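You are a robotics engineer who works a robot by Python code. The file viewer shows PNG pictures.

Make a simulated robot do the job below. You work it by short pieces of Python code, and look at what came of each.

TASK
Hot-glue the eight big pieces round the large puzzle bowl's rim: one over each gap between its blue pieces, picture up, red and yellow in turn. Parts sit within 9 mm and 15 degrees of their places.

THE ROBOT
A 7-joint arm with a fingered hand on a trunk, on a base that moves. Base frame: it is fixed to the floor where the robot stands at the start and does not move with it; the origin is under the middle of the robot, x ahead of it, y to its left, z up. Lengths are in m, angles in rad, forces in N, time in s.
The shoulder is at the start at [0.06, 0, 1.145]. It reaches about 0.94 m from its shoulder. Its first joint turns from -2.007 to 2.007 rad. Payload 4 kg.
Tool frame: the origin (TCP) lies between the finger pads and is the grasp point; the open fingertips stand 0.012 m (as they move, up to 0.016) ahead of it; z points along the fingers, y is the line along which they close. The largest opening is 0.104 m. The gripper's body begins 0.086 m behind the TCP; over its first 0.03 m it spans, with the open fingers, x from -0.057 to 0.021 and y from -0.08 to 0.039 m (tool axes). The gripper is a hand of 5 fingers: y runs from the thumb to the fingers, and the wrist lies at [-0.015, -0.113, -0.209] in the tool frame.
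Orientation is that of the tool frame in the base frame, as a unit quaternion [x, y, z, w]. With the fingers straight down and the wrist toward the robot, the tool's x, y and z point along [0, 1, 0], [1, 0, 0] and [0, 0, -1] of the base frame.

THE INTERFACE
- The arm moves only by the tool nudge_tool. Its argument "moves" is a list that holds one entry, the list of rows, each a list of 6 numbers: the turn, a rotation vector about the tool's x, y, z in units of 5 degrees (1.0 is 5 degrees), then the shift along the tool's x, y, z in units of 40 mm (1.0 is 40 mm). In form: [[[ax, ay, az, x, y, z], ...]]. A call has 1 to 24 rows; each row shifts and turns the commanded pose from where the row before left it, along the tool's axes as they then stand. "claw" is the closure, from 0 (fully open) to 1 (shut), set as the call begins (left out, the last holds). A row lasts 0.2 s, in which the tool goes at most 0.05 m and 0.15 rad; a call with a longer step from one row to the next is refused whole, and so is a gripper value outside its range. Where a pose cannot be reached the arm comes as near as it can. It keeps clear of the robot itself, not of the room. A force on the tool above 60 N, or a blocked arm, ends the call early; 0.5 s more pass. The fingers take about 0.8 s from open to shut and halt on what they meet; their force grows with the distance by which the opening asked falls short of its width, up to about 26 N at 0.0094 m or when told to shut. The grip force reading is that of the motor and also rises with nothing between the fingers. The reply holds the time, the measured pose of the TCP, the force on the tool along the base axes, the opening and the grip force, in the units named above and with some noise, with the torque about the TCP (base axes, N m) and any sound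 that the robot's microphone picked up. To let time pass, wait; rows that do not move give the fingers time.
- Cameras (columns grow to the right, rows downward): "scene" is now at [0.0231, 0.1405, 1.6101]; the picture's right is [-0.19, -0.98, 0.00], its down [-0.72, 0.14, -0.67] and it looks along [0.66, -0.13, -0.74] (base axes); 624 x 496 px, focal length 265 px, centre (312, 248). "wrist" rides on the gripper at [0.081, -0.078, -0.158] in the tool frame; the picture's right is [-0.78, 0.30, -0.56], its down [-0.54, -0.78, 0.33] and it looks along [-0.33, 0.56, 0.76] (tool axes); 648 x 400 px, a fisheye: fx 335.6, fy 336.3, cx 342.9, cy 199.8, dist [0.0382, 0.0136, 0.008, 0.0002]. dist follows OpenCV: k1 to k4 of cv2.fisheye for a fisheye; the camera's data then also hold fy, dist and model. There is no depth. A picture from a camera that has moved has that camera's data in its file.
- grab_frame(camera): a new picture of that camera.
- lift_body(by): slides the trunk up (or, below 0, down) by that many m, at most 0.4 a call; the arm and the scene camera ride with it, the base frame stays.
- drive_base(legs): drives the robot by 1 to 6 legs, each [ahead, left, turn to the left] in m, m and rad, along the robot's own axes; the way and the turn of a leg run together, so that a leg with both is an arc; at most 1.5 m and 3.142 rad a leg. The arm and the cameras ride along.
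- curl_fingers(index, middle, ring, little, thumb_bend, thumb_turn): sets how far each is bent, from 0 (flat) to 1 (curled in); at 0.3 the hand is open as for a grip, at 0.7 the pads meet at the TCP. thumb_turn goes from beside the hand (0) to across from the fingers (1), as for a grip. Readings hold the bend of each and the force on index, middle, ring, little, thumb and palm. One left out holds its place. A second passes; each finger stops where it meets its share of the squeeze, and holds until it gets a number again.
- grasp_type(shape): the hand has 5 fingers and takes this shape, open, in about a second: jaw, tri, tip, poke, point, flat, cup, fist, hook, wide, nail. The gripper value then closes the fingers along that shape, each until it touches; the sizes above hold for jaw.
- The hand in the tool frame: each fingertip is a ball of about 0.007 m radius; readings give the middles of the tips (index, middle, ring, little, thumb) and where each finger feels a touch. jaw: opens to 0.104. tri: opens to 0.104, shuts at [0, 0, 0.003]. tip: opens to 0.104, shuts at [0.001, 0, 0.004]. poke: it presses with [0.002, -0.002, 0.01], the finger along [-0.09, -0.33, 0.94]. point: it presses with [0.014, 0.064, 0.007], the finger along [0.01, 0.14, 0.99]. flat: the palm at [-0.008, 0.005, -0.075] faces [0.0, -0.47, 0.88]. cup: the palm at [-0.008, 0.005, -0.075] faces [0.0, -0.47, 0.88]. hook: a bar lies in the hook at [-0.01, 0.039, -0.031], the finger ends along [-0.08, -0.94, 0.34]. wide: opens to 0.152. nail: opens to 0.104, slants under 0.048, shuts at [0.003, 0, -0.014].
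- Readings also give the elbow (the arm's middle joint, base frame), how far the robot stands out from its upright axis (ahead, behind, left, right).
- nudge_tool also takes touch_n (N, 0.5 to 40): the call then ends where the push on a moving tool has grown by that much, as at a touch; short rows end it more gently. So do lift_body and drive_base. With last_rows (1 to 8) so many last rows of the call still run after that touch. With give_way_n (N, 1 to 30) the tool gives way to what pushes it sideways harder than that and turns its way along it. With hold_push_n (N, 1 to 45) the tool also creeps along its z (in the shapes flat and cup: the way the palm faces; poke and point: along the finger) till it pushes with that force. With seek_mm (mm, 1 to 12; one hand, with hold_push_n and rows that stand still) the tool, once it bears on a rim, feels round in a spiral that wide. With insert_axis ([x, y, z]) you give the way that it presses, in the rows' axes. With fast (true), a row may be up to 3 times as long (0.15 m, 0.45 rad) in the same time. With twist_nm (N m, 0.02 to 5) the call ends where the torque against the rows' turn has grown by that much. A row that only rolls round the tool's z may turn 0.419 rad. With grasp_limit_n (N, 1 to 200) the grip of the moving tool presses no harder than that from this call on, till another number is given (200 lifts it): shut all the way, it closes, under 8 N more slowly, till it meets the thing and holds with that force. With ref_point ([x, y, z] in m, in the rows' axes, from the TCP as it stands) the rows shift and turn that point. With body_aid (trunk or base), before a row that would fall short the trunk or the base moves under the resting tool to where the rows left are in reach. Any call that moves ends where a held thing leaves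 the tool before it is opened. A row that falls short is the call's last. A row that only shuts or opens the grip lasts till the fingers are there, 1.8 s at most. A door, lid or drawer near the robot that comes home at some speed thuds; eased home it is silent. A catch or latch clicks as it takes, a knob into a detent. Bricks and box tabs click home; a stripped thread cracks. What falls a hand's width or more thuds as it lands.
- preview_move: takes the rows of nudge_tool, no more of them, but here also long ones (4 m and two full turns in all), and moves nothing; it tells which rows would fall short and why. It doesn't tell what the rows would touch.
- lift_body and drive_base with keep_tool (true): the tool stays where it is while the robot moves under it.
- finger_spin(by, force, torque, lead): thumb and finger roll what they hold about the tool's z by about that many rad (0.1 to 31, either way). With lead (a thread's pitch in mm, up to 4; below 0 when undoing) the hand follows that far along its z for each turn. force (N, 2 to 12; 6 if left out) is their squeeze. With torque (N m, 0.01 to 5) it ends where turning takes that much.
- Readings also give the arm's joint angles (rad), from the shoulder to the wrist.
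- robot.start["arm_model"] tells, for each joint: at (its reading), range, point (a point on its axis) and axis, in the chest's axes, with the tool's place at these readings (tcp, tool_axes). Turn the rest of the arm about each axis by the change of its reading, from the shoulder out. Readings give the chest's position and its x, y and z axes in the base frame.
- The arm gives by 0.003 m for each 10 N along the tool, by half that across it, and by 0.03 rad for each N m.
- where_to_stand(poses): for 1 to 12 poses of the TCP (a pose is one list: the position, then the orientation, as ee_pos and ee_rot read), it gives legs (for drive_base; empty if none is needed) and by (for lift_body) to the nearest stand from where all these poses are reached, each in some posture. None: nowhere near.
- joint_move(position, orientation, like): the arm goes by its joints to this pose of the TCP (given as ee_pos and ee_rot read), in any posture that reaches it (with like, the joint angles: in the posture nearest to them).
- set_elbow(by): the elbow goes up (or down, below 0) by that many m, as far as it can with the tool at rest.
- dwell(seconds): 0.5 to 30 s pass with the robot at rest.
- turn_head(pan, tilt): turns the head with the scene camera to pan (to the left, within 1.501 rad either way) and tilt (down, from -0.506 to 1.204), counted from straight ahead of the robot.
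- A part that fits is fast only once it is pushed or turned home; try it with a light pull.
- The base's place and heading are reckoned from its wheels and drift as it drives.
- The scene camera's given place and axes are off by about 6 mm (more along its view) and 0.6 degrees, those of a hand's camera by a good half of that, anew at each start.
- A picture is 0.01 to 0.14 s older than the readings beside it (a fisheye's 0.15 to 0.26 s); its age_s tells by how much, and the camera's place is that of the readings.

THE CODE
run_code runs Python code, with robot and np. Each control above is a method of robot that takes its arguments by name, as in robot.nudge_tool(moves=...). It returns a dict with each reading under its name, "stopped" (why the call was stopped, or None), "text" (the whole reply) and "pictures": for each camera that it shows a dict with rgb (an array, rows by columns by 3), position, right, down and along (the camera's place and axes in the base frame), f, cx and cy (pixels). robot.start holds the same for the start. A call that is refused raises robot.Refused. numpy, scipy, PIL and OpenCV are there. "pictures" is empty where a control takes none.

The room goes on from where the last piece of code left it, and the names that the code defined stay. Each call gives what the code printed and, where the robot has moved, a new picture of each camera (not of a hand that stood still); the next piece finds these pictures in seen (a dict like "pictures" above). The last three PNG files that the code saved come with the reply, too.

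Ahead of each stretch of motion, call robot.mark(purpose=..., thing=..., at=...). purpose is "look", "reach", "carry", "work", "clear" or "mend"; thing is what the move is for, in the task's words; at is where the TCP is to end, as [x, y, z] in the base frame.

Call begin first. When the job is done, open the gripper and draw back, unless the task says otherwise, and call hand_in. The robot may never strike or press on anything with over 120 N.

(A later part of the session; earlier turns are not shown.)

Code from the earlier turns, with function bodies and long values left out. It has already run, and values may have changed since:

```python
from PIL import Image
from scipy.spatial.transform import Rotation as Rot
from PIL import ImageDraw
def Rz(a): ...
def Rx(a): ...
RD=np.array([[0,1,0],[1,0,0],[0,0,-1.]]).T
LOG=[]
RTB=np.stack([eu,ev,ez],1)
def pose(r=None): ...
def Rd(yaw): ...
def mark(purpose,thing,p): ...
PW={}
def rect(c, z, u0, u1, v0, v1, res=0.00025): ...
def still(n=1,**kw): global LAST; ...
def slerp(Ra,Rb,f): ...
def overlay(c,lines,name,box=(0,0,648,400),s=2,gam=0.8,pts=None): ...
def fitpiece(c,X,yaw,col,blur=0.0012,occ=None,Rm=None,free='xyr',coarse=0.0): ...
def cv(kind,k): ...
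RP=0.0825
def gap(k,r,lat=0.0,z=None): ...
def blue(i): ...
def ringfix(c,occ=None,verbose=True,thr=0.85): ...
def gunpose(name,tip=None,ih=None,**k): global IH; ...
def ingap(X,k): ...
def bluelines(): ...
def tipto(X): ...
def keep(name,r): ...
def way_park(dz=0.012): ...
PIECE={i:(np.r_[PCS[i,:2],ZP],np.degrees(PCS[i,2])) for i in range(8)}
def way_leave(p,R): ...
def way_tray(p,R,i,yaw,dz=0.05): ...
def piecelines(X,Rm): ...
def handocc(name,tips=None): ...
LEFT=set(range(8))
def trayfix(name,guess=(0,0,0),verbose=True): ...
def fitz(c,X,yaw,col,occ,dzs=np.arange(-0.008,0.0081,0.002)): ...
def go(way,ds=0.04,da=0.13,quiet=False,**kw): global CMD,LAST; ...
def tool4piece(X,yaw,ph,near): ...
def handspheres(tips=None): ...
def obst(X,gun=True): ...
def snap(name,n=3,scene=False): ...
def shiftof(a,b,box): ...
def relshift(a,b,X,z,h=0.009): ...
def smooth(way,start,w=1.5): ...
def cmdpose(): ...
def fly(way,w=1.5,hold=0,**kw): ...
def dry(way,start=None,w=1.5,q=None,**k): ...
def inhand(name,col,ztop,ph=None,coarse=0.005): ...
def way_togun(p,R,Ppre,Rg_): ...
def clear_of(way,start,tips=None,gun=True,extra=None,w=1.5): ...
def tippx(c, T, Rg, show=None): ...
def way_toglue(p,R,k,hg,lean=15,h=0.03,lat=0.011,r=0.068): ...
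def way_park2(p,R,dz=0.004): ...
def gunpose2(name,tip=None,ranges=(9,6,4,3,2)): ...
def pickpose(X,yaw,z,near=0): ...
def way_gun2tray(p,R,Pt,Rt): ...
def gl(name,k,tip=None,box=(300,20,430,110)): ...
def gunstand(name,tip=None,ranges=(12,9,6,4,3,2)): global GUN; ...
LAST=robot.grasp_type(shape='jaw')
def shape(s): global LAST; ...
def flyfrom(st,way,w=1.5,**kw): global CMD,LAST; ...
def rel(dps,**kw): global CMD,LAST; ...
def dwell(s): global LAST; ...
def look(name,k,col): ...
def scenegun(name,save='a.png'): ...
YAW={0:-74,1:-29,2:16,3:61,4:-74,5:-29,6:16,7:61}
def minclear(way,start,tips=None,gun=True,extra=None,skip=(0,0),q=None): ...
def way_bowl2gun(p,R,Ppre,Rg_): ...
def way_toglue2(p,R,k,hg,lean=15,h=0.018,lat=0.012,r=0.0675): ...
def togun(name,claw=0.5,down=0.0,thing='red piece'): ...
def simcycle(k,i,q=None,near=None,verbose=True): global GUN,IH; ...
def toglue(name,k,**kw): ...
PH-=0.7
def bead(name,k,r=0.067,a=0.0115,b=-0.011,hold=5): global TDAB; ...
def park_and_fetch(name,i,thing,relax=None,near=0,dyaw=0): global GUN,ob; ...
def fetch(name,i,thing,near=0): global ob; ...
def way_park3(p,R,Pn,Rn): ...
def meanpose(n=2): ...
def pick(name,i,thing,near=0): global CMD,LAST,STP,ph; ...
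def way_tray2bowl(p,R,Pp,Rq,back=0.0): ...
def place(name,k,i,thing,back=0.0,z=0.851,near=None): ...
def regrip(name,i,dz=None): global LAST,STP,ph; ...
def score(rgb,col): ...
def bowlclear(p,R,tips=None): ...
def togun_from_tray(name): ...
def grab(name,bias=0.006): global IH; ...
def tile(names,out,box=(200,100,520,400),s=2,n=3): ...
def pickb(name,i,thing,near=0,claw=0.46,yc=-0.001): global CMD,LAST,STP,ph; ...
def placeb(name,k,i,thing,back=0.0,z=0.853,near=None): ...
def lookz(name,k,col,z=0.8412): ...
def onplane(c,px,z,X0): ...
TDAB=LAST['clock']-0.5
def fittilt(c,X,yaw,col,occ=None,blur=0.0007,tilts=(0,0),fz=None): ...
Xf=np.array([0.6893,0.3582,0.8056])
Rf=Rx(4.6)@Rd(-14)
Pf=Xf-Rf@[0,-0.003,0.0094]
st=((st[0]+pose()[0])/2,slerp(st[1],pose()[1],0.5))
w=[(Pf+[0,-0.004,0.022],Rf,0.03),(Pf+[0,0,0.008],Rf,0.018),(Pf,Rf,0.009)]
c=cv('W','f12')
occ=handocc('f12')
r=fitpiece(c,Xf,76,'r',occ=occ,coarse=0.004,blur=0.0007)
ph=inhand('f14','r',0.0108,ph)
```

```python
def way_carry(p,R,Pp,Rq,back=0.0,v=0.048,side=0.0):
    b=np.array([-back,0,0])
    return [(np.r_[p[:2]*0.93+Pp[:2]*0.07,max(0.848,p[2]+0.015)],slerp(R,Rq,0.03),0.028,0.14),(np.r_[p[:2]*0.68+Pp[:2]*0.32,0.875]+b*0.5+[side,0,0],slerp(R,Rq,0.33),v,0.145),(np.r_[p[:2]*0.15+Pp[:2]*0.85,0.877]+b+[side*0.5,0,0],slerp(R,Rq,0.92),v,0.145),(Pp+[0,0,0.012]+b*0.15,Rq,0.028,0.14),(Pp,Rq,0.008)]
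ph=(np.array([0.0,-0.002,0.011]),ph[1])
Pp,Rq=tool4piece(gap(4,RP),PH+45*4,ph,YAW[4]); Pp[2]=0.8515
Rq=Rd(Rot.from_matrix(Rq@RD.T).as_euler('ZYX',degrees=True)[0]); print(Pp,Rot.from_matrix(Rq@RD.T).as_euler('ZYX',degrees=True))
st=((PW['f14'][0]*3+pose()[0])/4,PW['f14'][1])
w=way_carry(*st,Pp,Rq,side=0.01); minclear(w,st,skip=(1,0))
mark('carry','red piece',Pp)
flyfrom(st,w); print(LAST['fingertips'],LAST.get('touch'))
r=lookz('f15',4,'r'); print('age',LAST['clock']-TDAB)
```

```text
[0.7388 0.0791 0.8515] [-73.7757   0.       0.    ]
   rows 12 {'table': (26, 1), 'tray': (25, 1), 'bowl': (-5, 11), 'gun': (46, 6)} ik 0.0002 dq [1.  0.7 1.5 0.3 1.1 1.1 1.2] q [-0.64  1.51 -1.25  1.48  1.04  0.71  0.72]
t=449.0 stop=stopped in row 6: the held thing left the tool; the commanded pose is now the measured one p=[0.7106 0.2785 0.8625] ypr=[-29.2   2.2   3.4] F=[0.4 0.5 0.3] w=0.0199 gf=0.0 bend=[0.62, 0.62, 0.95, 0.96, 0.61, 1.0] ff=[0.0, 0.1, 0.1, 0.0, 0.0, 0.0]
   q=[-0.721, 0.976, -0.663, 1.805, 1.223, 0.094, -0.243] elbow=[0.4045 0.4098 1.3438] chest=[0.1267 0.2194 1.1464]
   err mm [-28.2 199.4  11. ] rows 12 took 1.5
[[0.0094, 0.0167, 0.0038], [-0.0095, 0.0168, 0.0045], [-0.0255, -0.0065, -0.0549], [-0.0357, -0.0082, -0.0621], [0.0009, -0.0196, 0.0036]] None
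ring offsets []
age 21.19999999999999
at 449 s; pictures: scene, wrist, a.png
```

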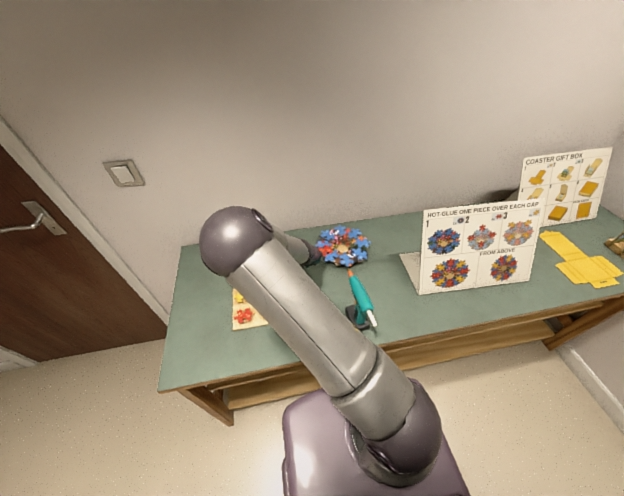

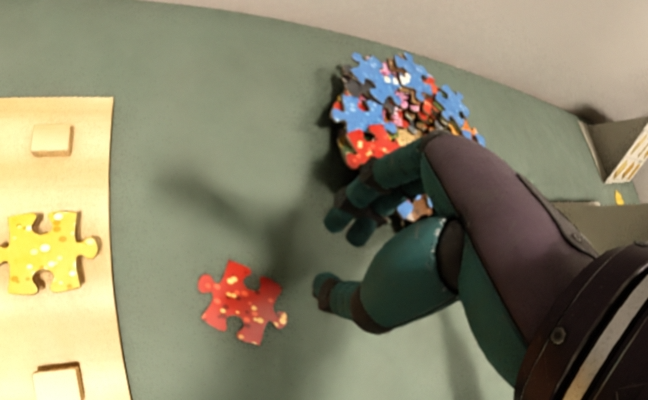

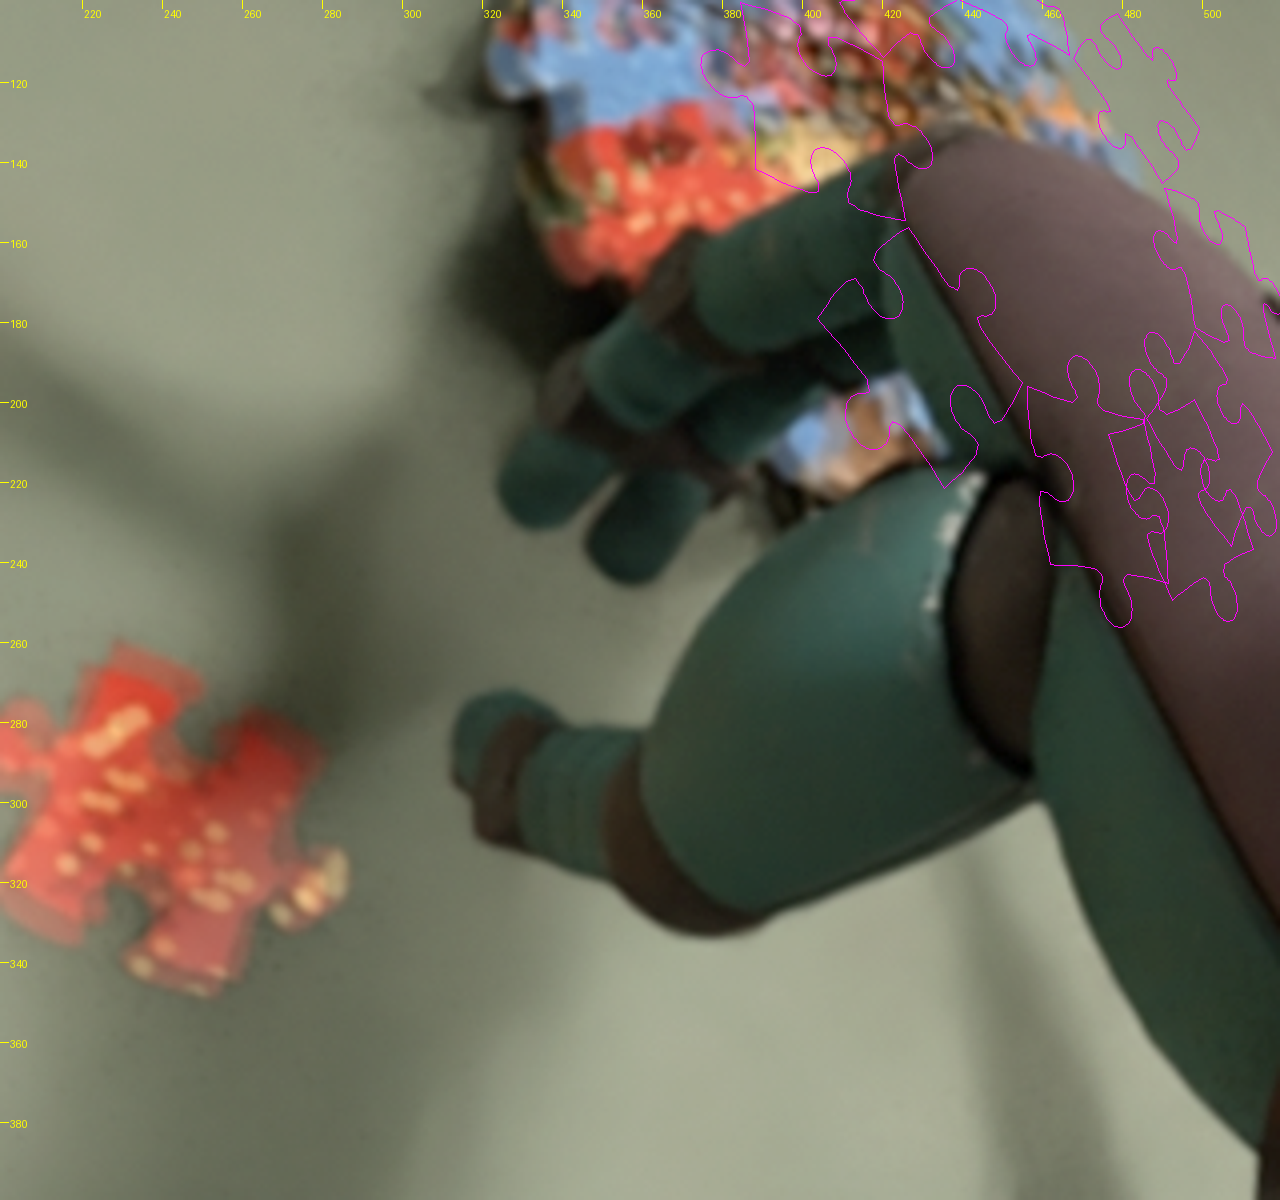

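```python
for j,r in enumerate(LOG[:74]):
    p,R=pose(r); F=RTB.T@np.array(r['contact_force'])
    if abs(Rot.from_matrix(R@RD.T).as_euler('ZYX',degrees=True)[2])<20 and p[2]<0.9:
        print(j,r['clock'],p.round(4),int(Rot.from_matrix(R@RD.T).as_euler('ZYX',degrees=True)[0]),F[2].round(1),r['grip_width'],r['finger forces'][:2],r['finger forces'][4],[r['fingertips'][i][1:] for i in(0,1,4)],r.get('touch') and [r['touch'][i] for i in(0,1,4)])
print()
for j in list(range(130,136))+list(range(138,145))+list(range(148,153)):
    r=LOG[j]; p,R=pose(r); F=RTB.T@np.array(r['contact_force'])
    print(j,r['clock'],p[2].round(4),F[2].round(1),r['grip_width'],r['finger forces'][:2],r['finger forces'][4],[r['fingertips'][i] for i in(0,1,4)],r.get('touch') and [r['touch'][i] for i in(0,1,4)])
```

```text
40 110.5 [0.8114 0.4194 0.8452] -1 1.0 0.0602 [0.0, 0.0] 0.0 [[0.0372, 0.0037], [0.0369, 0.0037], [-0.0379, 0.003]] None
41 111.7 [0.8185 0.4165 0.8202] -1 -0.3 0.0549 [0.1, 0.0] 0.1 [[0.0353, 0.0043], [0.0343, 0.0041], [-0.0362, 0.0025]] None
42 113.0 [0.8188 0.4167 0.82  ] -1 -0.4 0.0394 [2.3, 4.2] 6.9 [[0.0238, 0.0045], [0.0281, 0.004], [-0.0289, 0.0032]] [[0.0088, 0.0205, 0.0038], [-0.0085, 0.0231, 0.0041], [-0.0006, -0.0237, 0.0031]]
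43 117.2 [0.896  0.1196 0.86  ] -79 -0.6 0.0384 [3.4, 4.8] 8.8 [[0.0223, 0.0042], [0.0266, 0.004], [-0.0289, 0.0032]] [[0.0092, 0.0191, 0.0034], [-0.0086, 0.0222, 0.0035], [-0.0002, -0.0253, 0.003]]
44 119.0 [0.8943 0.1198 0.8507] -80 0.9 0.0386 [3.2, 5.5] 9.2 [[0.0223, 0.0042], [0.0266, 0.004], [-0.0289, 0.0032]] [[0.0094, 0.019, 0.0044], [-0.0087, 0.0223, 0.0049], [-0.0004, -0.0242, 0.0032]]
45 121.1 [0.8946 0.1211 0.8611] -80 1.0 0.0571 [0.0, 0.1] 0.1 [[0.035, 0.0042], [0.0364, 0.0042], [-0.0362, 0.0027]] None
46 122.2 [0.8953 0.1209 0.8608] -80 -0.6 0.01 [0.0, 0.0] 0.0 [[0.0101, 0.0036], [0.0117, 0.0036], [-0.0131, 0.0038]] None
47 124.3 [0.8955 0.1218 0.8527] -80 1.8 0.0074 [1.5, 0.0] 0.0 [[0.0101, 0.0036], [0.0117, 0.0036], [-0.0119, 0.0031]] [[0.012, 0.0106, 0.0133], None, None]
48 125.1 [0.895  0.1221 0.8529] -80 2.3 0.0073 [2.1, 0.0] 0.1 [[0.0101, 0.0036], [0.0117, 0.0036], [-0.0119, 0.0031]] [[0.0122, 0.0118, 0.0117], None, None]
49 133.1 [0.8951 0.1219 0.8527] -80 2.0 0.0083 [0.6, 1.2] 0.0 [[0.0113, 0.0045], [0.0117, 0.0036], [-0.0119, 0.0031]] [[0.012, 0.0106, 0.0123], [-0.0134, 0.0089, 0.0126], None]
50 134.7 [0.8918 0.12   0.8519] -80 1.2 0.0083 [0.0, 0.5] 1.6 [[0.0101, 0.0045], [0.0104, 0.0027], [-0.0119, 0.0031]] [None, [-0.0135, 0.0076, 0.0113], [-0.0015, -0.0145, 0.0113]]
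51 135.8 [0.8944 0.1216 0.864 ] -80 0.7 0.0578 [0.1, 0.1] 0.0 [[0.0347, 0.0034], [0.0356, 0.0042], [-0.0369, 0.0032]] None
52 165.8 [0.8943 0.1215 0.864 ] -80 -0.2 0.0571 [0.0, 0.0] 0.1 [[0.0347, 0.0034], [0.0356, 0.0042], [-0.0369, 0.0032]] None
53 167.2 [0.9    0.1258 0.8507] -73 -0.4 0.0571 [0.0, 0.0] 0.0 [[0.0347, 0.0034], [0.0356, 0.0042], [-0.0369, 0.0032]] None
54 168.6 [0.8977 0.1246 0.8522] -73 2.7 0.0306 [1.7, 3.4] 5.2 [[0.0193, 0.003], [0.0209, 0.0035], [-0.0247, 0.0025]] [[0.0093, 0.0195, 0.0113], [-0.0095, 0.0192, 0.0106], [0.0, -0.0275, 0.0113]]
55 170.2 [0.8942 0.1251 0.8518] -73 3.0 0.0302 [2.9, 3.3] 5.5 [[0.0181, 0.0036], [0.0209, 0.0035], [-0.0247, 0.0025]] [[0.0098, 0.0179, 0.0106], [-0.01, 0.0189, 0.0115], [0.0005, -0.027, 0.0112]]
56 171.2 [0.8933 0.1246 0.8617] -73 -0.1 0.0294 [1.5, 2.0] 3.8 [[0.0181, 0.0036], [0.0209, 0.0035], [-0.0247, 0.0025]] [[0.0108, 0.0175, 0.0112], [-0.0092, 0.0193, 0.0106], [0.0017, -0.0271, 0.0112]]
57 172.8 [0.8501 0.1496 0.8867] -58 0.2 0.029 [1.3, 1.8] 3.9 [[0.0181, 0.0036], [0.0204, 0.0041], [-0.0247, 0.0025]] [[0.0112, 0.0179, 0.0102], [-0.0098, 0.0198, 0.0108], [-0.0001, -0.0277, 0.0111]]
58 175.7 [0.8215 0.4171 0.8391] 0 -0.8 0.0294 [1.4, 1.5] 3.6 [[0.0181, 0.0036], [0.0204, 0.0041], [-0.0247, 0.0025]] [[0.0114, 0.018, 0.0103], [-0.0114, 0.0183, 0.0111], [0.0011, -0.0268, 0.0108]]
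59 177.1 [0.8238 0.4222 0.8296] 0 0.3 0.0297 [1.3, 2.0] 3.8 [[0.018, 0.0027], [0.0204, 0.0041], [-0.0247, 0.0025]] [[0.0102, 0.0178, 0.0106], [-0.0093, 0.0191, 0.0113], [0.0009, -0.0267, 0.0106]]
60 178.3 [0.8231 0.421  0.8302] 0 1.5 0.0296 [2.1, 2.6] 4.4 [[0.018, 0.0027], [0.0193, 0.0037], [-0.0247, 0.0025]] [[0.011, 0.0176, 0.0107], [-0.011, 0.0178, 0.0109], [0.0002, -0.0271, 0.0111]]
61 180.7 [0.8217 0.4209 0.8523] 0 0.0 0.0573 [0.0, 0.0] 0.0 [[0.0361, 0.0037], [0.0359, 0.0037], [-0.0373, 0.0029]] None

130 356.4 0.813 1.2 0.0551 [0.0, 0.7] 0.0 [[0.009, 0.0349, 0.004], [-0.0088, 0.0344, 0.0041], [0.0003, -0.0353, 0.0035]] [None, [-0.013, 0.0347, 0.0126], None]
131 357.9 0.8137 2.4 0.0276 [2.8, 0.0] 2.2 [[0.0093, 0.016, 0.0044], [-0.008, 0.0237, 0.0031], [0.0005, -0.0261, 0.0033]] [[0.0104, 0.0176, 0.0112], None, [0.0002, -0.0278, 0.0127]]
132 359.3 0.8193 0.3 0.0252 [3.5, 1.3] 6.9 [[0.0097, 0.0185, 0.0053], [-0.0091, 0.0227, 0.0037], [-0.0005, -0.0232, 0.0025]] [[0.0101, 0.0197, 0.0122], [-0.0083, 0.0207, 0.0114], [-0.0021, -0.0256, 0.0118]]
133 362.4 0.8379 -0.1 0.025 [3.5, 1.3] 6.7 [[0.0097, 0.0185, 0.0053], [-0.0091, 0.0227, 0.0037], [-0.0005, -0.0232, 0.0025]] [[0.0099, 0.0204, 0.0123], [-0.0079, 0.0214, 0.0113], [-0.0026, -0.0251, 0.0119]]
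134 365.5 0.8402 -0.2 0.025 [3.5, 1.2] 6.6 [[0.0097, 0.0185, 0.0053], [-0.0091, 0.0227, 0.0037], [-0.0005, -0.0232, 0.0025]] [[0.0099, 0.02, 0.0119], [-0.0078, 0.0216, 0.0107], [-0.0005, -0.0261, 0.0122]]
135 367.4 0.8301 0.8 0.0252 [4.1, 1.8] 7.7 [[0.0088, 0.0191, 0.0038], [-0.0091, 0.0227, 0.0037], [-0.0005, -0.0232, 0.0025]] [[0.0103, 0.0193, 0.0119], [-0.0076, 0.0208, 0.0108], [-0.0021, -0.0263, 0.0121]]
138 373.5 0.8382 0.3 0.0619 [0.0, 0.0] 0.1 [[-0.0011, 0.0378, 0.0045], [-0.0094, -0.0045, -0.048], [-0.0004, -0.0383, 0.0028]] None
139 374.9 0.8207 0.7 0.0619 [0.0, 0.0] 0.0 [[-0.0011, 0.0378, 0.0045], [-0.0094, -0.0045, -0.048], [-0.0004, -0.0383, 0.0028]] None
140 376.8 0.8204 0.3 0.0361 [5.5, 0.0] 5.3 [[0.0002, 0.0231, 0.0037], [-0.0085, -0.0044, -0.0543], [-0.0007, -0.0288, 0.0024]] [[-0.001, 0.0213, 0.0018], None, [0.0, -0.0246, 0.0021]]
141 380.0 0.8815 -0.2 0.0357 [5.5, 0.1] 5.2 [[0.0002, 0.0231, 0.0037], [-0.0089, -0.0028, -0.0572], [-0.0007, -0.0288, 0.0024]] [[0.0008, 0.0214, 0.0022], None, [-0.001, -0.0257, 0.0024]]
142 382.8 0.86 0.2 0.0355 [5.2, 0.0] 5.0 [[0.0002, 0.0231, 0.0037], [-0.0089, -0.0028, -0.0572], [-0.0007, -0.0288, 0.0024]] [[-0.0001, 0.0211, 0.0017], None, [0.0015, -0.026, 0.0014]]
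143 385.3 0.8352 0.9 0.0386 [4.9, 0.0] 4.5 [[0.0002, 0.0231, 0.0037], [-0.009, -0.0041, -0.0536], [-0.0007, -0.0288, 0.0024]] [[-0.0003, 0.0219, 0.0027], None, [0.0011, -0.0251, 0.0012]]
144 386.5 0.8321 1.8 0.0377 [5.0, 0.1] 4.0 [[0.0002, 0.0231, 0.0037], [-0.009, -0.0041, -0.0536], [-0.0007, -0.0288, 0.0024]] [[0.0003, 0.0208, 0.0035], None, [0.0007, -0.0253, 0.0019]]
148 395.1 0.8127 1.2 0.0561 [0.0, 1.8] 0.0 [[0.0093, 0.0354, 0.0039], [-0.0089, 0.0348, 0.0042], [0.0007, -0.0356, 0.0027]] [None, [-0.0116, 0.0336, 0.0123], None]
149 396.6 0.8135 3.4 0.0273 [4.1, 0.0] 1.0 [[0.0092, 0.0175, 0.0049], [-0.009, 0.023, 0.0036], [-0.0002, -0.0266, 0.0036]] [[0.0103, 0.0166, 0.0109], None, [-0.0047, -0.0286, 0.0115]]
150 398.1 0.8193 0.7 0.0277 [4.7, 2.4] 8.3 [[0.0087, 0.0179, 0.0038], [-0.009, 0.0219, 0.0029], [-0.0014, -0.0235, 0.0033]] [[0.0104, 0.0182, 0.0108], [-0.0084, 0.0197, 0.011], [-0.0012, -0.0263, 0.0122]]
151 401.9 0.8368 0.2 0.0277 [4.7, 2.4] 9.1 [[0.0087, 0.0179, 0.0038], [-0.009, 0.0219, 0.0029], [-0.0014, -0.0235, 0.0033]] [[0.0115, 0.018, 0.0126], [-0.0073, 0.0201, 0.0112], [-0.002, -0.0268, 0.012]]
152 403.5 0.83 0.2 0.0277 [5.1, 2.4] 9.3 [[0.0087, 0.0179, 0.0038], [-0.009, 0.0219, 0.0029], [-0.0014, -0.0235, 0.0033]] [[0.0097, 0.0181, 0.0105], [-0.0076, 0.0199, 0.0112], [-0.002, -0.0272, 0.0116]]
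at 449 s; pictures: none, as the robot has not moved
```

```python
def gapview(names,k,out,half=0.03,res=0.00015,n=4):
    ims=[]
    for nm in names:
        c=cv('W',nm); X=gap(k,0.072)
        ims.append(Image.fromarray(rect(c,0.840,X[0]-half,X[0]+half,X[1]-half,X[1]+half,res)))
    w,h=ims[0].size; I=Image.new('RGB',(w*min(n,len(ims)),h*((len(ims)+n-1)//n)))
    for j,im in enumerate(ims):
        I.paste(im,(w*(j%n),h*(j//n))); ImageDraw.Draw(I).text((w*(j%n)+4,h*(j//n)+4),names[j],fill=(255,255,0))
    I.save(out)
gapview(['d2','d3','d5','d6','d9','e0','e1','e2','e3','e4','f2','f7'],0,'a.png')
for j in range(28,42): print(j,LOG[j]['clock'],pose(LOG[j])[0].round(3),LOG[j]['finger forces'])
```

```text
28 87.7 [0.82  0.19  0.978] [0.0, 9.2, 7.7, 0.1, 11.6, 0.1]
29 88.6 [0.819 0.19  0.978] [7.5, 6.6, 6.0, 0.0, 14.2, 0.0]
30 89.5 [0.819 0.19  0.978] [8.2, 6.3, 6.0, 0.0, 14.6, 0.0]
31 90.8 [0.82  0.189 0.971] [13.7, 15.3, 0.5, 0.2, 25.7, 0.0]
32 92.0 [0.82  0.189 0.971] [9.9, 9.1, 0.1, 0.1, 15.1, 0.0]
33 93.1 [0.816 0.203 0.967] [8.4, 7.8, 0.0, 0.8, 12.5, 0.0]
34 94.3 [0.815 0.203 0.966] [14.8, 13.9, 0.0, 0.5, 24.9, 0.0]
35 95.5 [0.815 0.203 0.966] [8.2, 8.3, 0.0, 1.8, 13.3, 0.1]
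36 99.7 [0.477 0.158 0.882] [7.1, 6.4, 0.0, 1.0, 12.9, 0.1]
37 101.5 [0.481 0.158 0.869] [6.9, 6.7, 0.0, 0.1, 13.5, 0.0]
38 102.3 [0.481 0.158 0.869] [0.0, 0.0, 0.0, 0.0, 0.0, 0.0]
39 104.6 [0.497 0.089 0.884] [0.1, 0.1, 0.1, 0.1, 0.1, 0.0]
40 110.5 [0.811 0.419 0.845] [0.0, 0.0, 0.0, 0.0, 0.0, 0.0]
41 111.7 [0.819 0.416 0.82 ] [0.1, 0.0, 0.0, 0.1, 0.1, 0.0]
at 449 s; pictures: a.png
```

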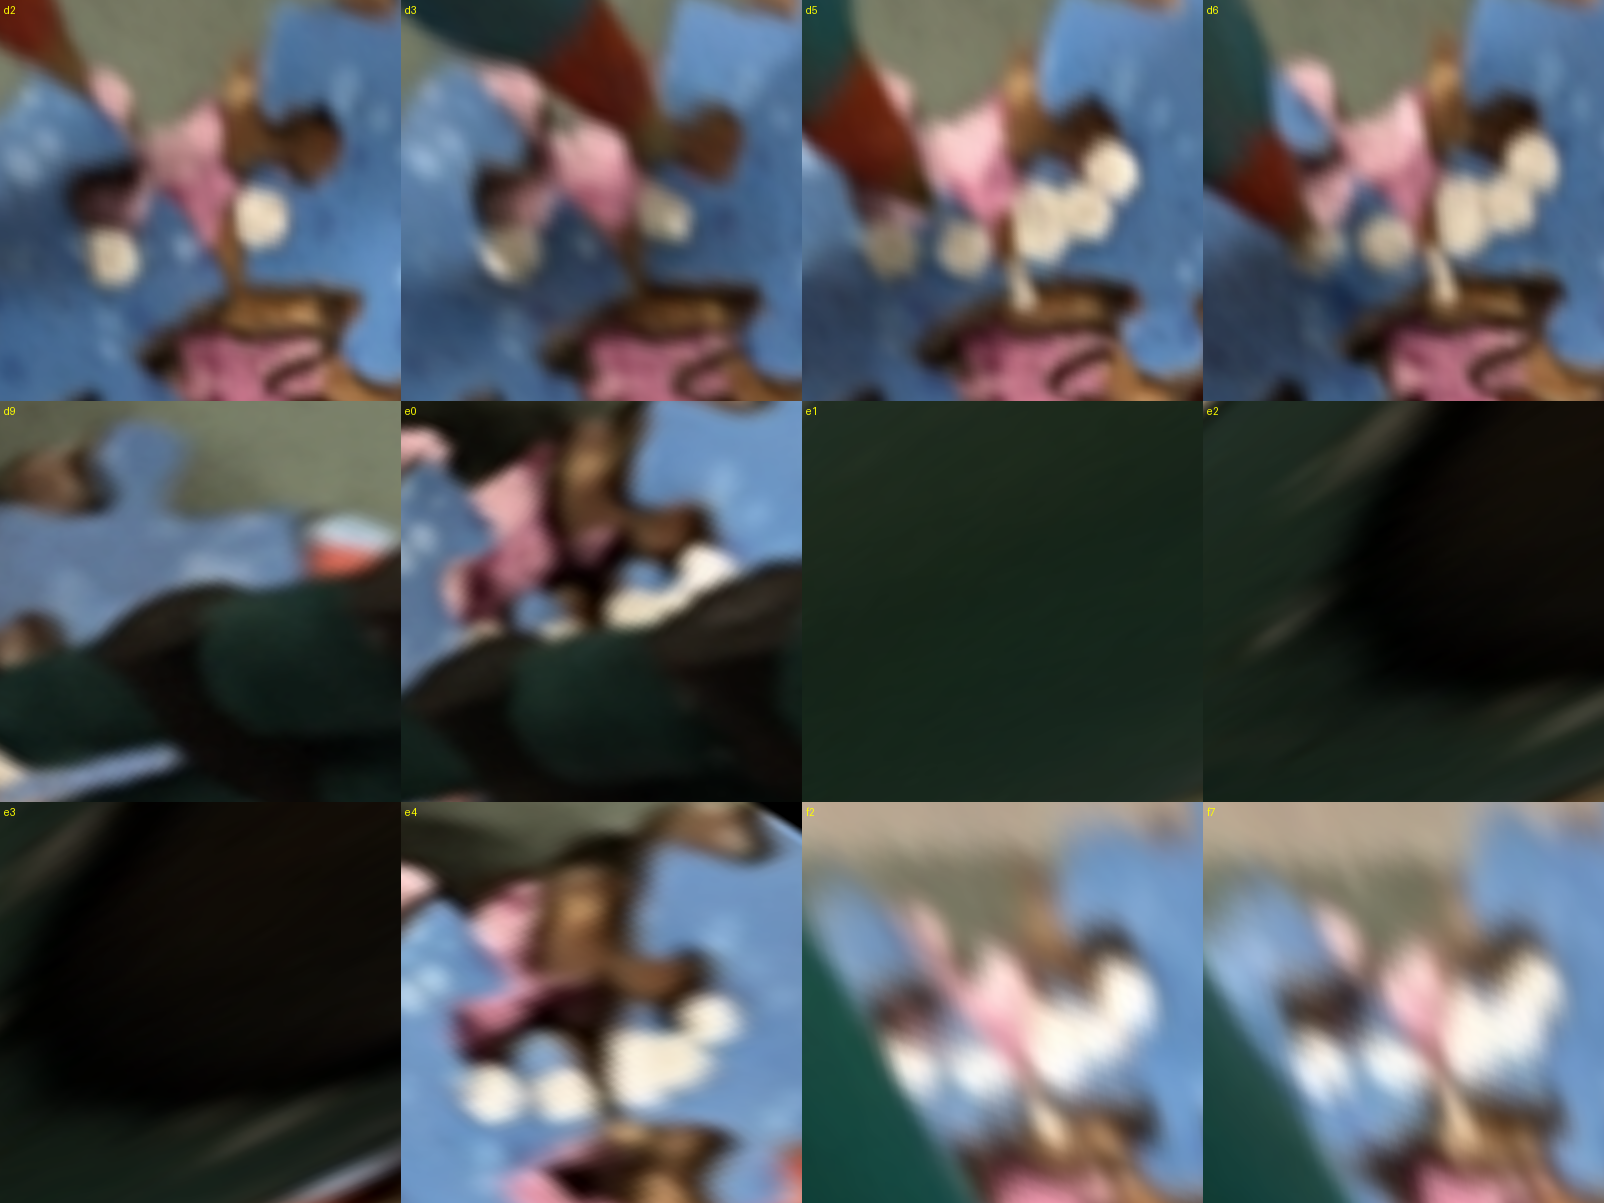

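```python
snap('g0',6,scene=True); print(PW['g0'][0],pose()[0])
c=cv('W','g0'); occ=handocc('g0'); d,ob=trayfix('g0'); ringfix(c,occ,thr=0.8)
sc=score(c['rgb'],'r'); sub=sc[240:380,150:330]; m_=sub>0.6*sub.max(); yy,xx=np.nonzero(m_); px=np.array([xx.mean()+150,yy.mean()+240]); print(px)
X0=onplane(c,px,0.803,np.array([0.7,0.3])); print(X0)
r=max((fitpiece(c,X0,y,'r',occ=occ,coarse=0.004,blur=0.0007) for y in (40,50,60,70,80)),key=lambda r:r[2]); print(r); RF=r
overlay(c,[piecelines(r[0],Rz(r[1]))]+bluelines()+[piecelines(PIECE[i][0]+[0.002,0,0.0033],Rz(PIECE[i][1])) for i in LEFT],'a.png',s=2.4)
```

```text
[0.7098 0.2814 0.8635] [0.7106 0.2785 0.8625]
{3: ([3.7, -0.9], np.float64(-0.5), np.float64(0.85))} offset [ 3.728  -0.9163 -0.1135] rms 0.29
ring offsets [[0.0, 0.6, -2.5, -0.5, 0.8], [1.0, 0.4, -1.8, -0.8, 0.9], [7.0, 0.9, -2.7, 0.2, 0.9]]
[272.2776 271.3179]
[0.7095 0.3018 0.803 ]
(array([0.7016, 0.2948, 0.803 ]), np.float64(55.442395884905594), np.float64(0.9220620774931211), np.float64(0.9629808466119427))
at 449 s; pictures: a.png
```

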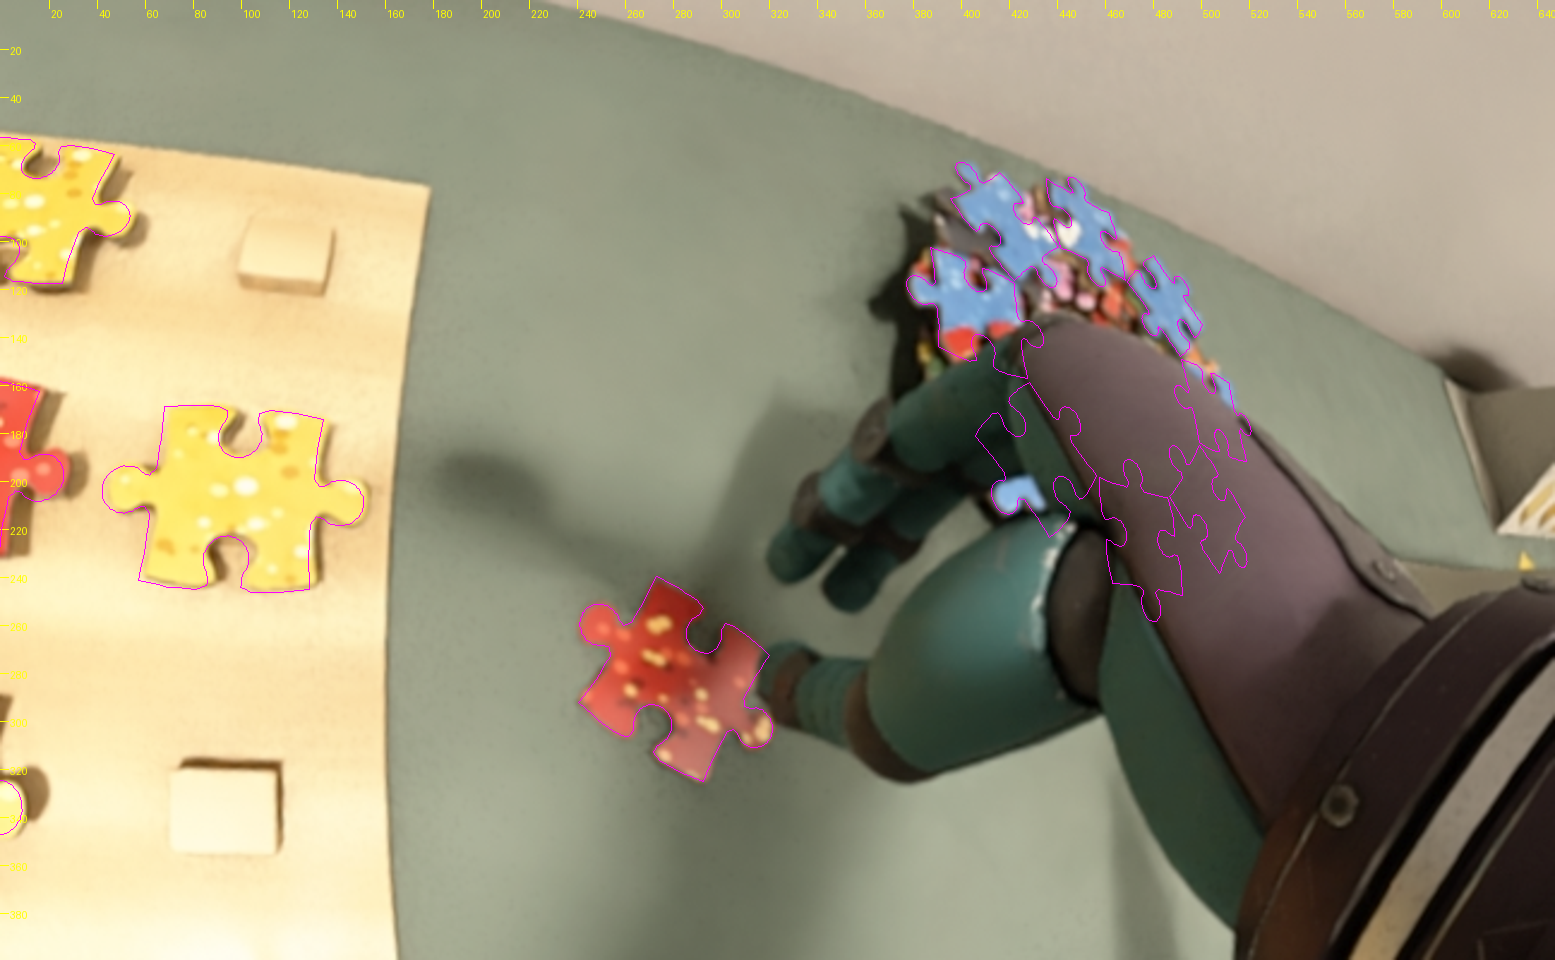

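```python
Xf=np.array([0.7005,0.2956,0.803]); Rf=Rd(RF[1]-90)
Pf=Xf-Rf@[0,-0.003,0.0096]; Pf[2]=0.8128
CMD=None; st=PW['g0']
w=[(Pf+[0,-0.001,0.02],Rf,0.025),(Pf+[0,0,0.007],Rf,0.015),(Pf,Rf,0.006)]
mark('mend','red piece',Pf)
flyfrom(st,w,claw=0.5,grasp_limit_n=200)
snap('g1',6); print(PW['g1'][0]-Pf, LAST['fingertips'],LAST.get('touch'))
c=cv('W','g1'); occ=handocc('g1'); r=fitpiece(c,Xf,RF[1],'r',occ=occ,coarse=0.004,blur=0.0007); print(r, PW['g1'][1].T@(r[0]-PW['g1'][0]))
tile(['g1'],'a.png',s=3)
```

```text
t=450.9 stop=None p=[0.703  0.2957 0.8129] ypr=[-34.8   0.2   0.1] F=[ 0.   0.  -0.1] w=0.0509 gf=0.2 bend=[0.5, 0.5, 0.95, 0.96, 0.5, 1.0] ff=[0.0, 0.1, 0.1, 0.0, 0.0, 0.1]
   q=[-0.948, 1.258, -0.86, 1.742, 1.23, 0.201, 0.096] elbow=[0.3783 0.4896 1.257 ] chest=[0.1265 0.2223 1.1479]
   err mm [-0.   1.8  0.1] rows 5 took 1.9
[-0.0015  0.0016  0.0003] [[0.0087, 0.0331, 0.0042], [-0.0095, 0.033, 0.0041], [-0.0255, -0.0065, -0.0549], [-0.0357, -0.0082, -0.0621], [0.0008, -0.035, 0.0027]] None
(array([0.6997, 0.299 , 0.803 ]), np.float64(55.28128570459133), np.float64(0.9425845674329482), np.float64(0.7281506518590053)) [ 0.0018 -0.0034  0.0101]
at 451 s; pictures: scene, wrist, a.png
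```

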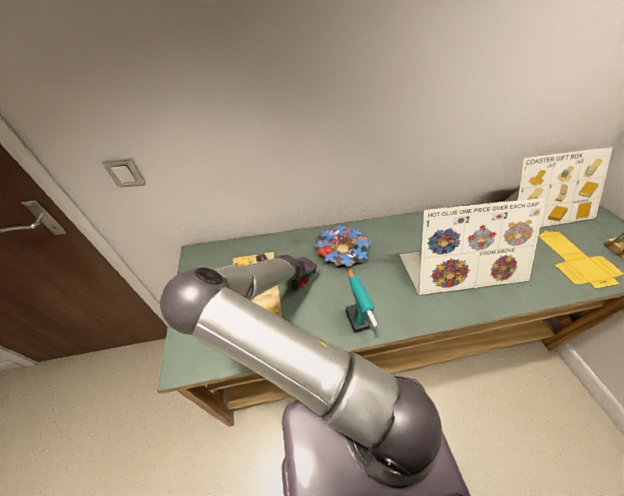

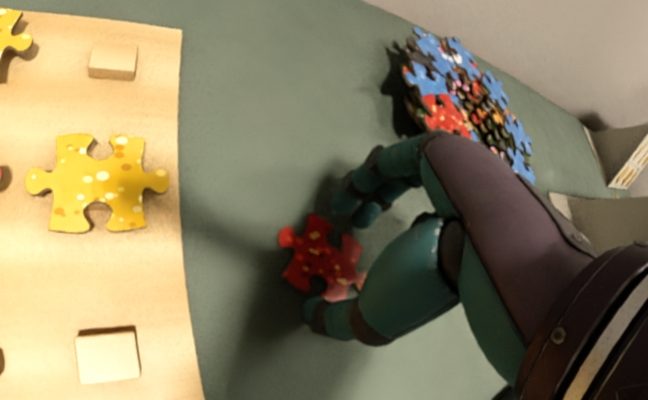

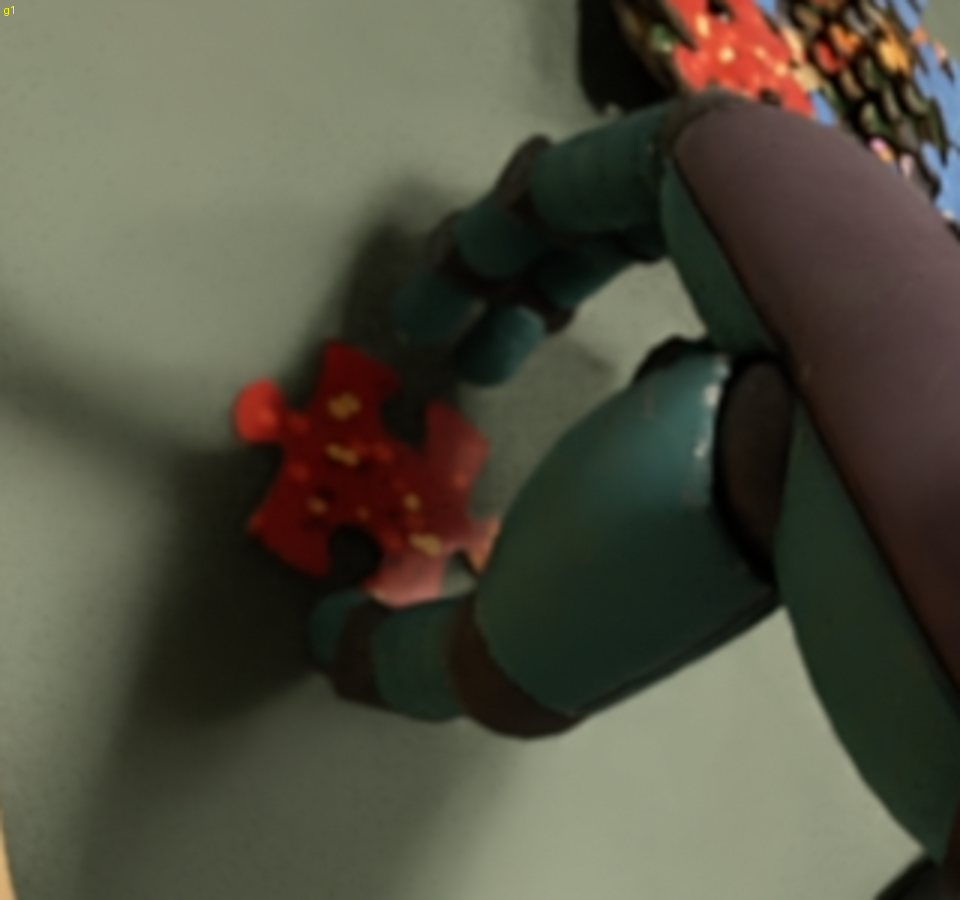

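```python
still(1,claw=1,grasp_limit_n=7.5,hold_push_n=3); print(LAST['fingertips'],LAST.get('touch'))
CMD=None
mark('mend','red piece',pose()[0]+[0,0,0.007])
rel([[0,0,0.002],[0,0,0.002],[0,0,0.003]]); print(LAST['fingertips'],LAST.get('touch'))
snap('g2',4); ph=inhand('g2','r',0.0108,(np.array([0.001,-0.003,0.0105]),Rd(0).T@Rz(90)))
tile(['g2'],'a.png',s=3)
```

```text
t=452.7 stop=None p=[0.7033 0.2957 0.8133] ypr=[-34.8   0.2   0.1] F=[-1.8 -0.4  4.1] w=0.0283 gf=7.5 bend=[0.63, 0.61, 0.97, 0.98, 0.56, 1.0] ff=[4.7, 1.6, 0.0, 0.0, 7.1, 0.0]
   q=[-0.946, 1.257, -0.859, 1.742, 1.229, 0.201, 0.096] elbow=[0.3781 0.4891 1.2546] chest=[0.126  0.2223 1.1479]
[[0.0091, 0.016, 0.0041], [-0.0091, 0.0199, 0.0032], [-0.0254, -0.0068, -0.0588], [-0.0365, -0.0085, -0.0645], [-0.0002, -0.0262, 0.0023]] [[0.0101, 0.0171, 0.0113], [-0.0091, 0.0171, 0.0103], None, None, [0.0037, -0.0295, 0.0123]]
t=453.8 stop=None p=[0.7008 0.2947 0.8194] ypr=[-34.8   0.2   0.1] F=[-0.1 -0.1  0.1] w=0.0277 gf=7.4 bend=[0.62, 0.6, 1.0, 1.0, 0.56, 1.0] ff=[4.5, 1.7, 0.0, 0.0, 6.6, 0.0]
   q=[-0.951, 1.246, -0.871, 1.749, 1.22, 0.209, 0.098] elbow=[0.3788 0.4856 1.259 ] chest=[0.1265 0.2223 1.1479]
[[0.0091, 0.016, 0.0041], [-0.0094, 0.0206, 0.0047], [-0.0244, -0.0051, -0.0647], [-0.0367, -0.0062, -0.0701], [-0.0002, -0.0262, 0.0023]] [[0.0096, 0.0171, 0.0108], [-0.0099, 0.018, 0.0108], None, None, [0.0031, -0.0292, 0.0115]]
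in hand [-0.001  -0.0067  0.0108] -0.8 0.93 0.55
at 454 s; pictures: scene, wrist, a.png
```

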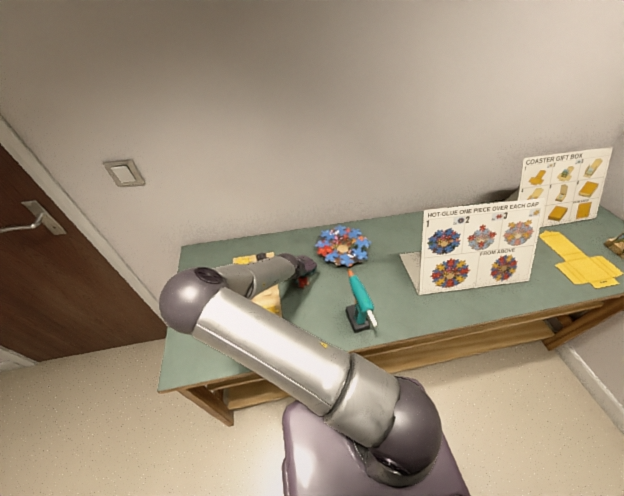

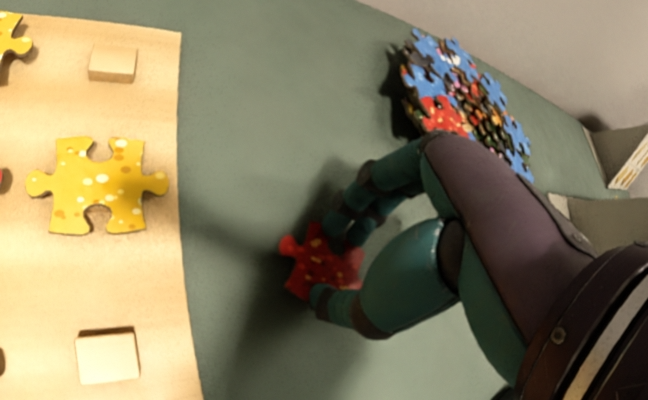

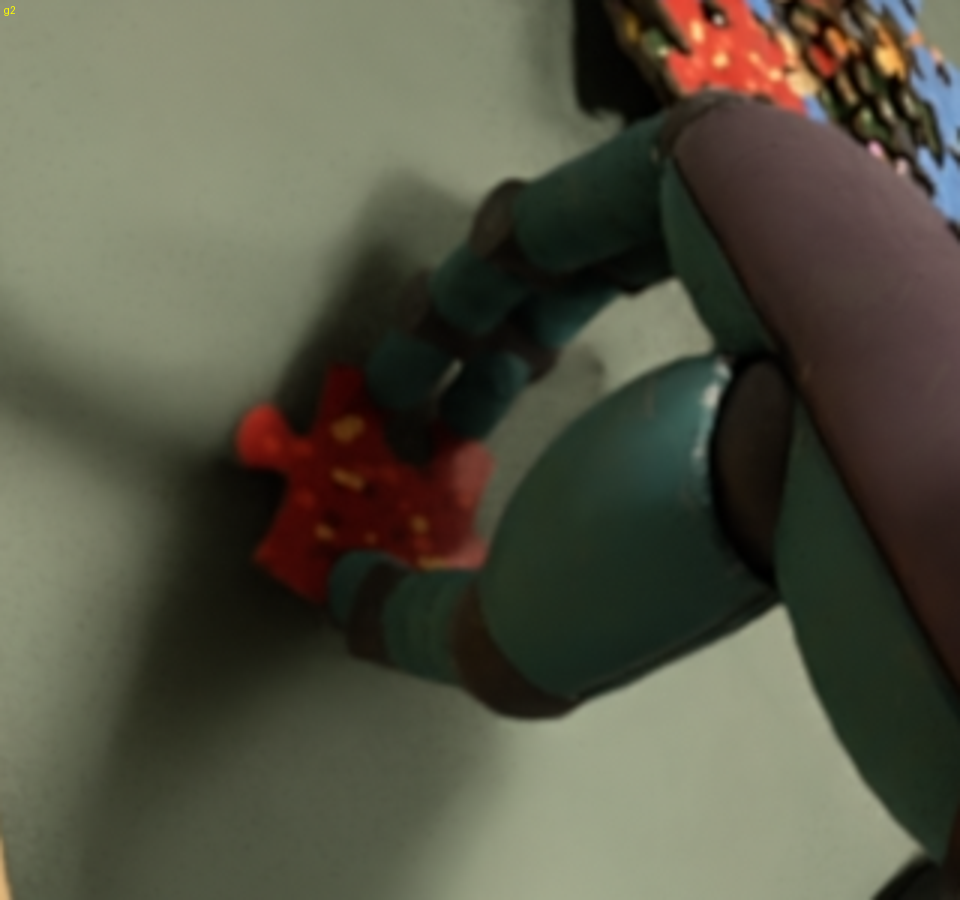

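```python
c=cv('W','g2'); Q=np.array([onplane(c,np.array(px,float),0.816,np.array([0.67,0.42])) for px in [(76,335),(134,331),(140,377),(79,383)]]); print(Q.round(4),Q.mean(0))
d,ob=trayfix('g2')
Xp=np.array([0.672,0.4195,0.819])
Pp,Rq=tool4piece(Xp,87,(np.array([-0.001,-0.006,0.011]),ph[1]),0); Rq=Rd(Rot.from_matrix(Rq@RD.T).as_euler('ZYX',degrees=True)[0]); Pp[2]=0.8355
st=PW['g2']; p,R=st
w=[(p+[-0.002,0.008,0.02],slerp(R,Rq,0.08),0.014),(Pp+[0.002,-0.01,0.006],slerp(R,Rq,0.93),0.025,0.09),(Pp,Rq,0.008)]
minclear(w,st,skip=(1,0))
mark('mend','red piece',Pp)
flyfrom(st,w); print(LAST['fingertips'],LAST.get('touch'))
snap('g3',4); d,ob=trayfix('g3'); ph=inhand('g3','r',0.0108,ph); print(PW['g3'][0]+PW['g3'][1]@ph[0])
```

```text
[[0.6783 0.4322 0.816 ]
 [0.6777 0.4072 0.816 ]
 [0.6578 0.4076 0.816 ]
 [0.6586 0.4336 0.816 ]] [0.6681 0.4201 0.816 ]
{3: ([3.8, 1.0], np.float64(-0.5), np.float64(0.88))} offset [ 3.8859  0.9445 -0.0499] rms 0.38
   rows 10 {'table': (14, 1), 'tray': (7, 9)} ik 0.0002 dq [0.3 0.3 0.6 0.1 0.4 0.4 0.5] q [-0.75  0.95 -0.34  1.79  0.95 -0.14 -0.3 ]
t=456.2 stop=None p=[0.6768 0.4191 0.8368] ypr=[-3.9  0.2 -0. ] F=[-0.9 -0.6  0.4] w=0.0276 gf=7.5 bend=[0.62, 0.6, 1.0, 1.0, 0.56, 1.0] ff=[4.4, 1.8, 0.0, 0.0, 6.3, 0.1]
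   q=[-0.733, 0.937, -0.328, 1.798, 0.923, -0.148, -0.279] elbow=[0.3952 0.4078 1.3538] chest=[0.1265 0.2223 1.1479]
   err mm [-1.3 -1.   1.3] rows 10 took 2.4
[[0.0091, 0.016, 0.0041], [-0.0094, 0.0206, 0.0047], [-0.0244, -0.0051, -0.0647], [-0.0367, -0.0062, -0.0701], [-0.0002, -0.0262, 0.0023]] [[0.0109, 0.0174, 0.0122], [-0.0104, 0.0183, 0.0114], None, None, [0.0026, -0.0291, 0.0117]]
{0: ([-0.2, 1.9], np.float64(0.9), np.float64(0.89)), 2: ([0.9, 1.3], np.float64(1.0), np.float64(0.85)), 3: ([0.7, 2.6], np.float64(0.6), np.float64(0.81)), 4: ([-1.3, 1.1], np.float64(0.7), np.float64(0.9))} offset [-0.213   1.7371  0.2266] rms 1.15
in hand [-0.0013 -0.0069  0.0108] -0.8 0.93 0.55
[0.67   0.418  0.8267]
at 456 s; pictures: scene, wrist
```

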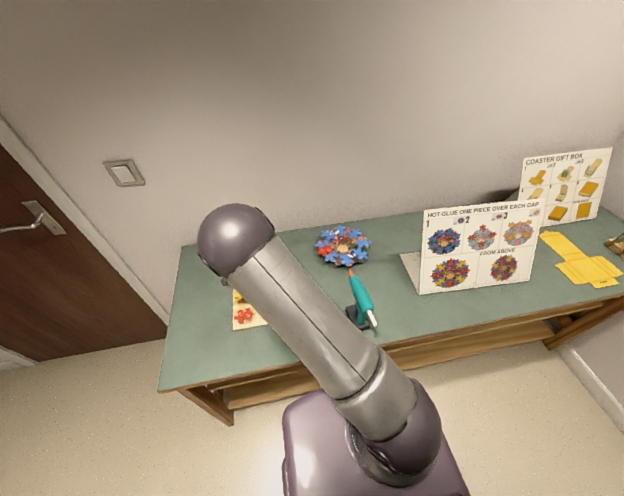

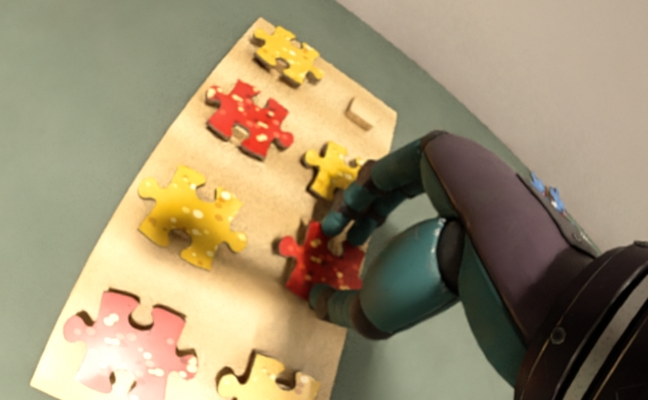

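```python
z0=PW['g3'][0][2]
mark('mend','red piece',PW['g3'][0]+[-0.0035,0.0025,0.8298-z0])
rel([[-0.0035,0.0025,-0.002],[0,0,-(z0-0.8298-0.002)*0.6],[0,0,-(z0-0.8298-0.002)*0.4]],touch_n=1.5); print(LAST['fingertips'],LAST.get('touch'))
snap('g4',4,scene=True); d,ob=trayfix('g4'); ph=inhand('g4','r',0.0108,ph); print(PW['g4'][0],PW['g4'][0]+PW['g4'][1]@ph[0])
scenegun('g4')
```

```text
t=457.3 stop=None p=[0.6741 0.4227 0.8292] ypr=[-3.9  0.2 -0. ] F=[-0.3  1.1  0.8] w=0.0276 gf=7.3 bend=[0.62, 0.6, 1.0, 1.0, 0.56, 1.0] ff=[4.4, 1.9, 0.0, 0.1, 6.3, 0.1]
   q=[-0.726, 0.951, -0.304, 1.798, 0.915, -0.173, -0.269] elbow=[0.3966 0.406  1.3509] chest=[0.1265 0.2222 1.1479]
[[0.0091, 0.016, 0.0041], [-0.0094, 0.0206, 0.0047], [-0.0244, -0.0051, -0.0647], [-0.0367, -0.0062, -0.0701], [-0.0002, -0.0262, 0.0023]] [[0.0104, 0.0167, 0.0109], [-0.0097, 0.0182, 0.011], None, None, [0.003, -0.0286, 0.0117]]
{0: ([1.1, -0.9], np.float64(-0.2), np.float64(0.89)), 2: ([2.8, -0.9], np.float64(0.4), np.float64(0.86)), 4: ([1.0, -0.3], np.float64(0.1), np.float64(0.88))} offset [ 0.8621 -0.5706  0.9167] rms 0.76
in hand [-0.0012 -0.0068  0.0108] -0.6 0.93 0.55
[0.6745 0.4218 0.8284] [0.6676 0.4211 0.8176]
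scene gun tip [0.6226 0.1484 0.9395] h 5.6 handle [0.4987 0.1361] score 230.9
at 457 s; pictures: scene, wrist, a.png
```

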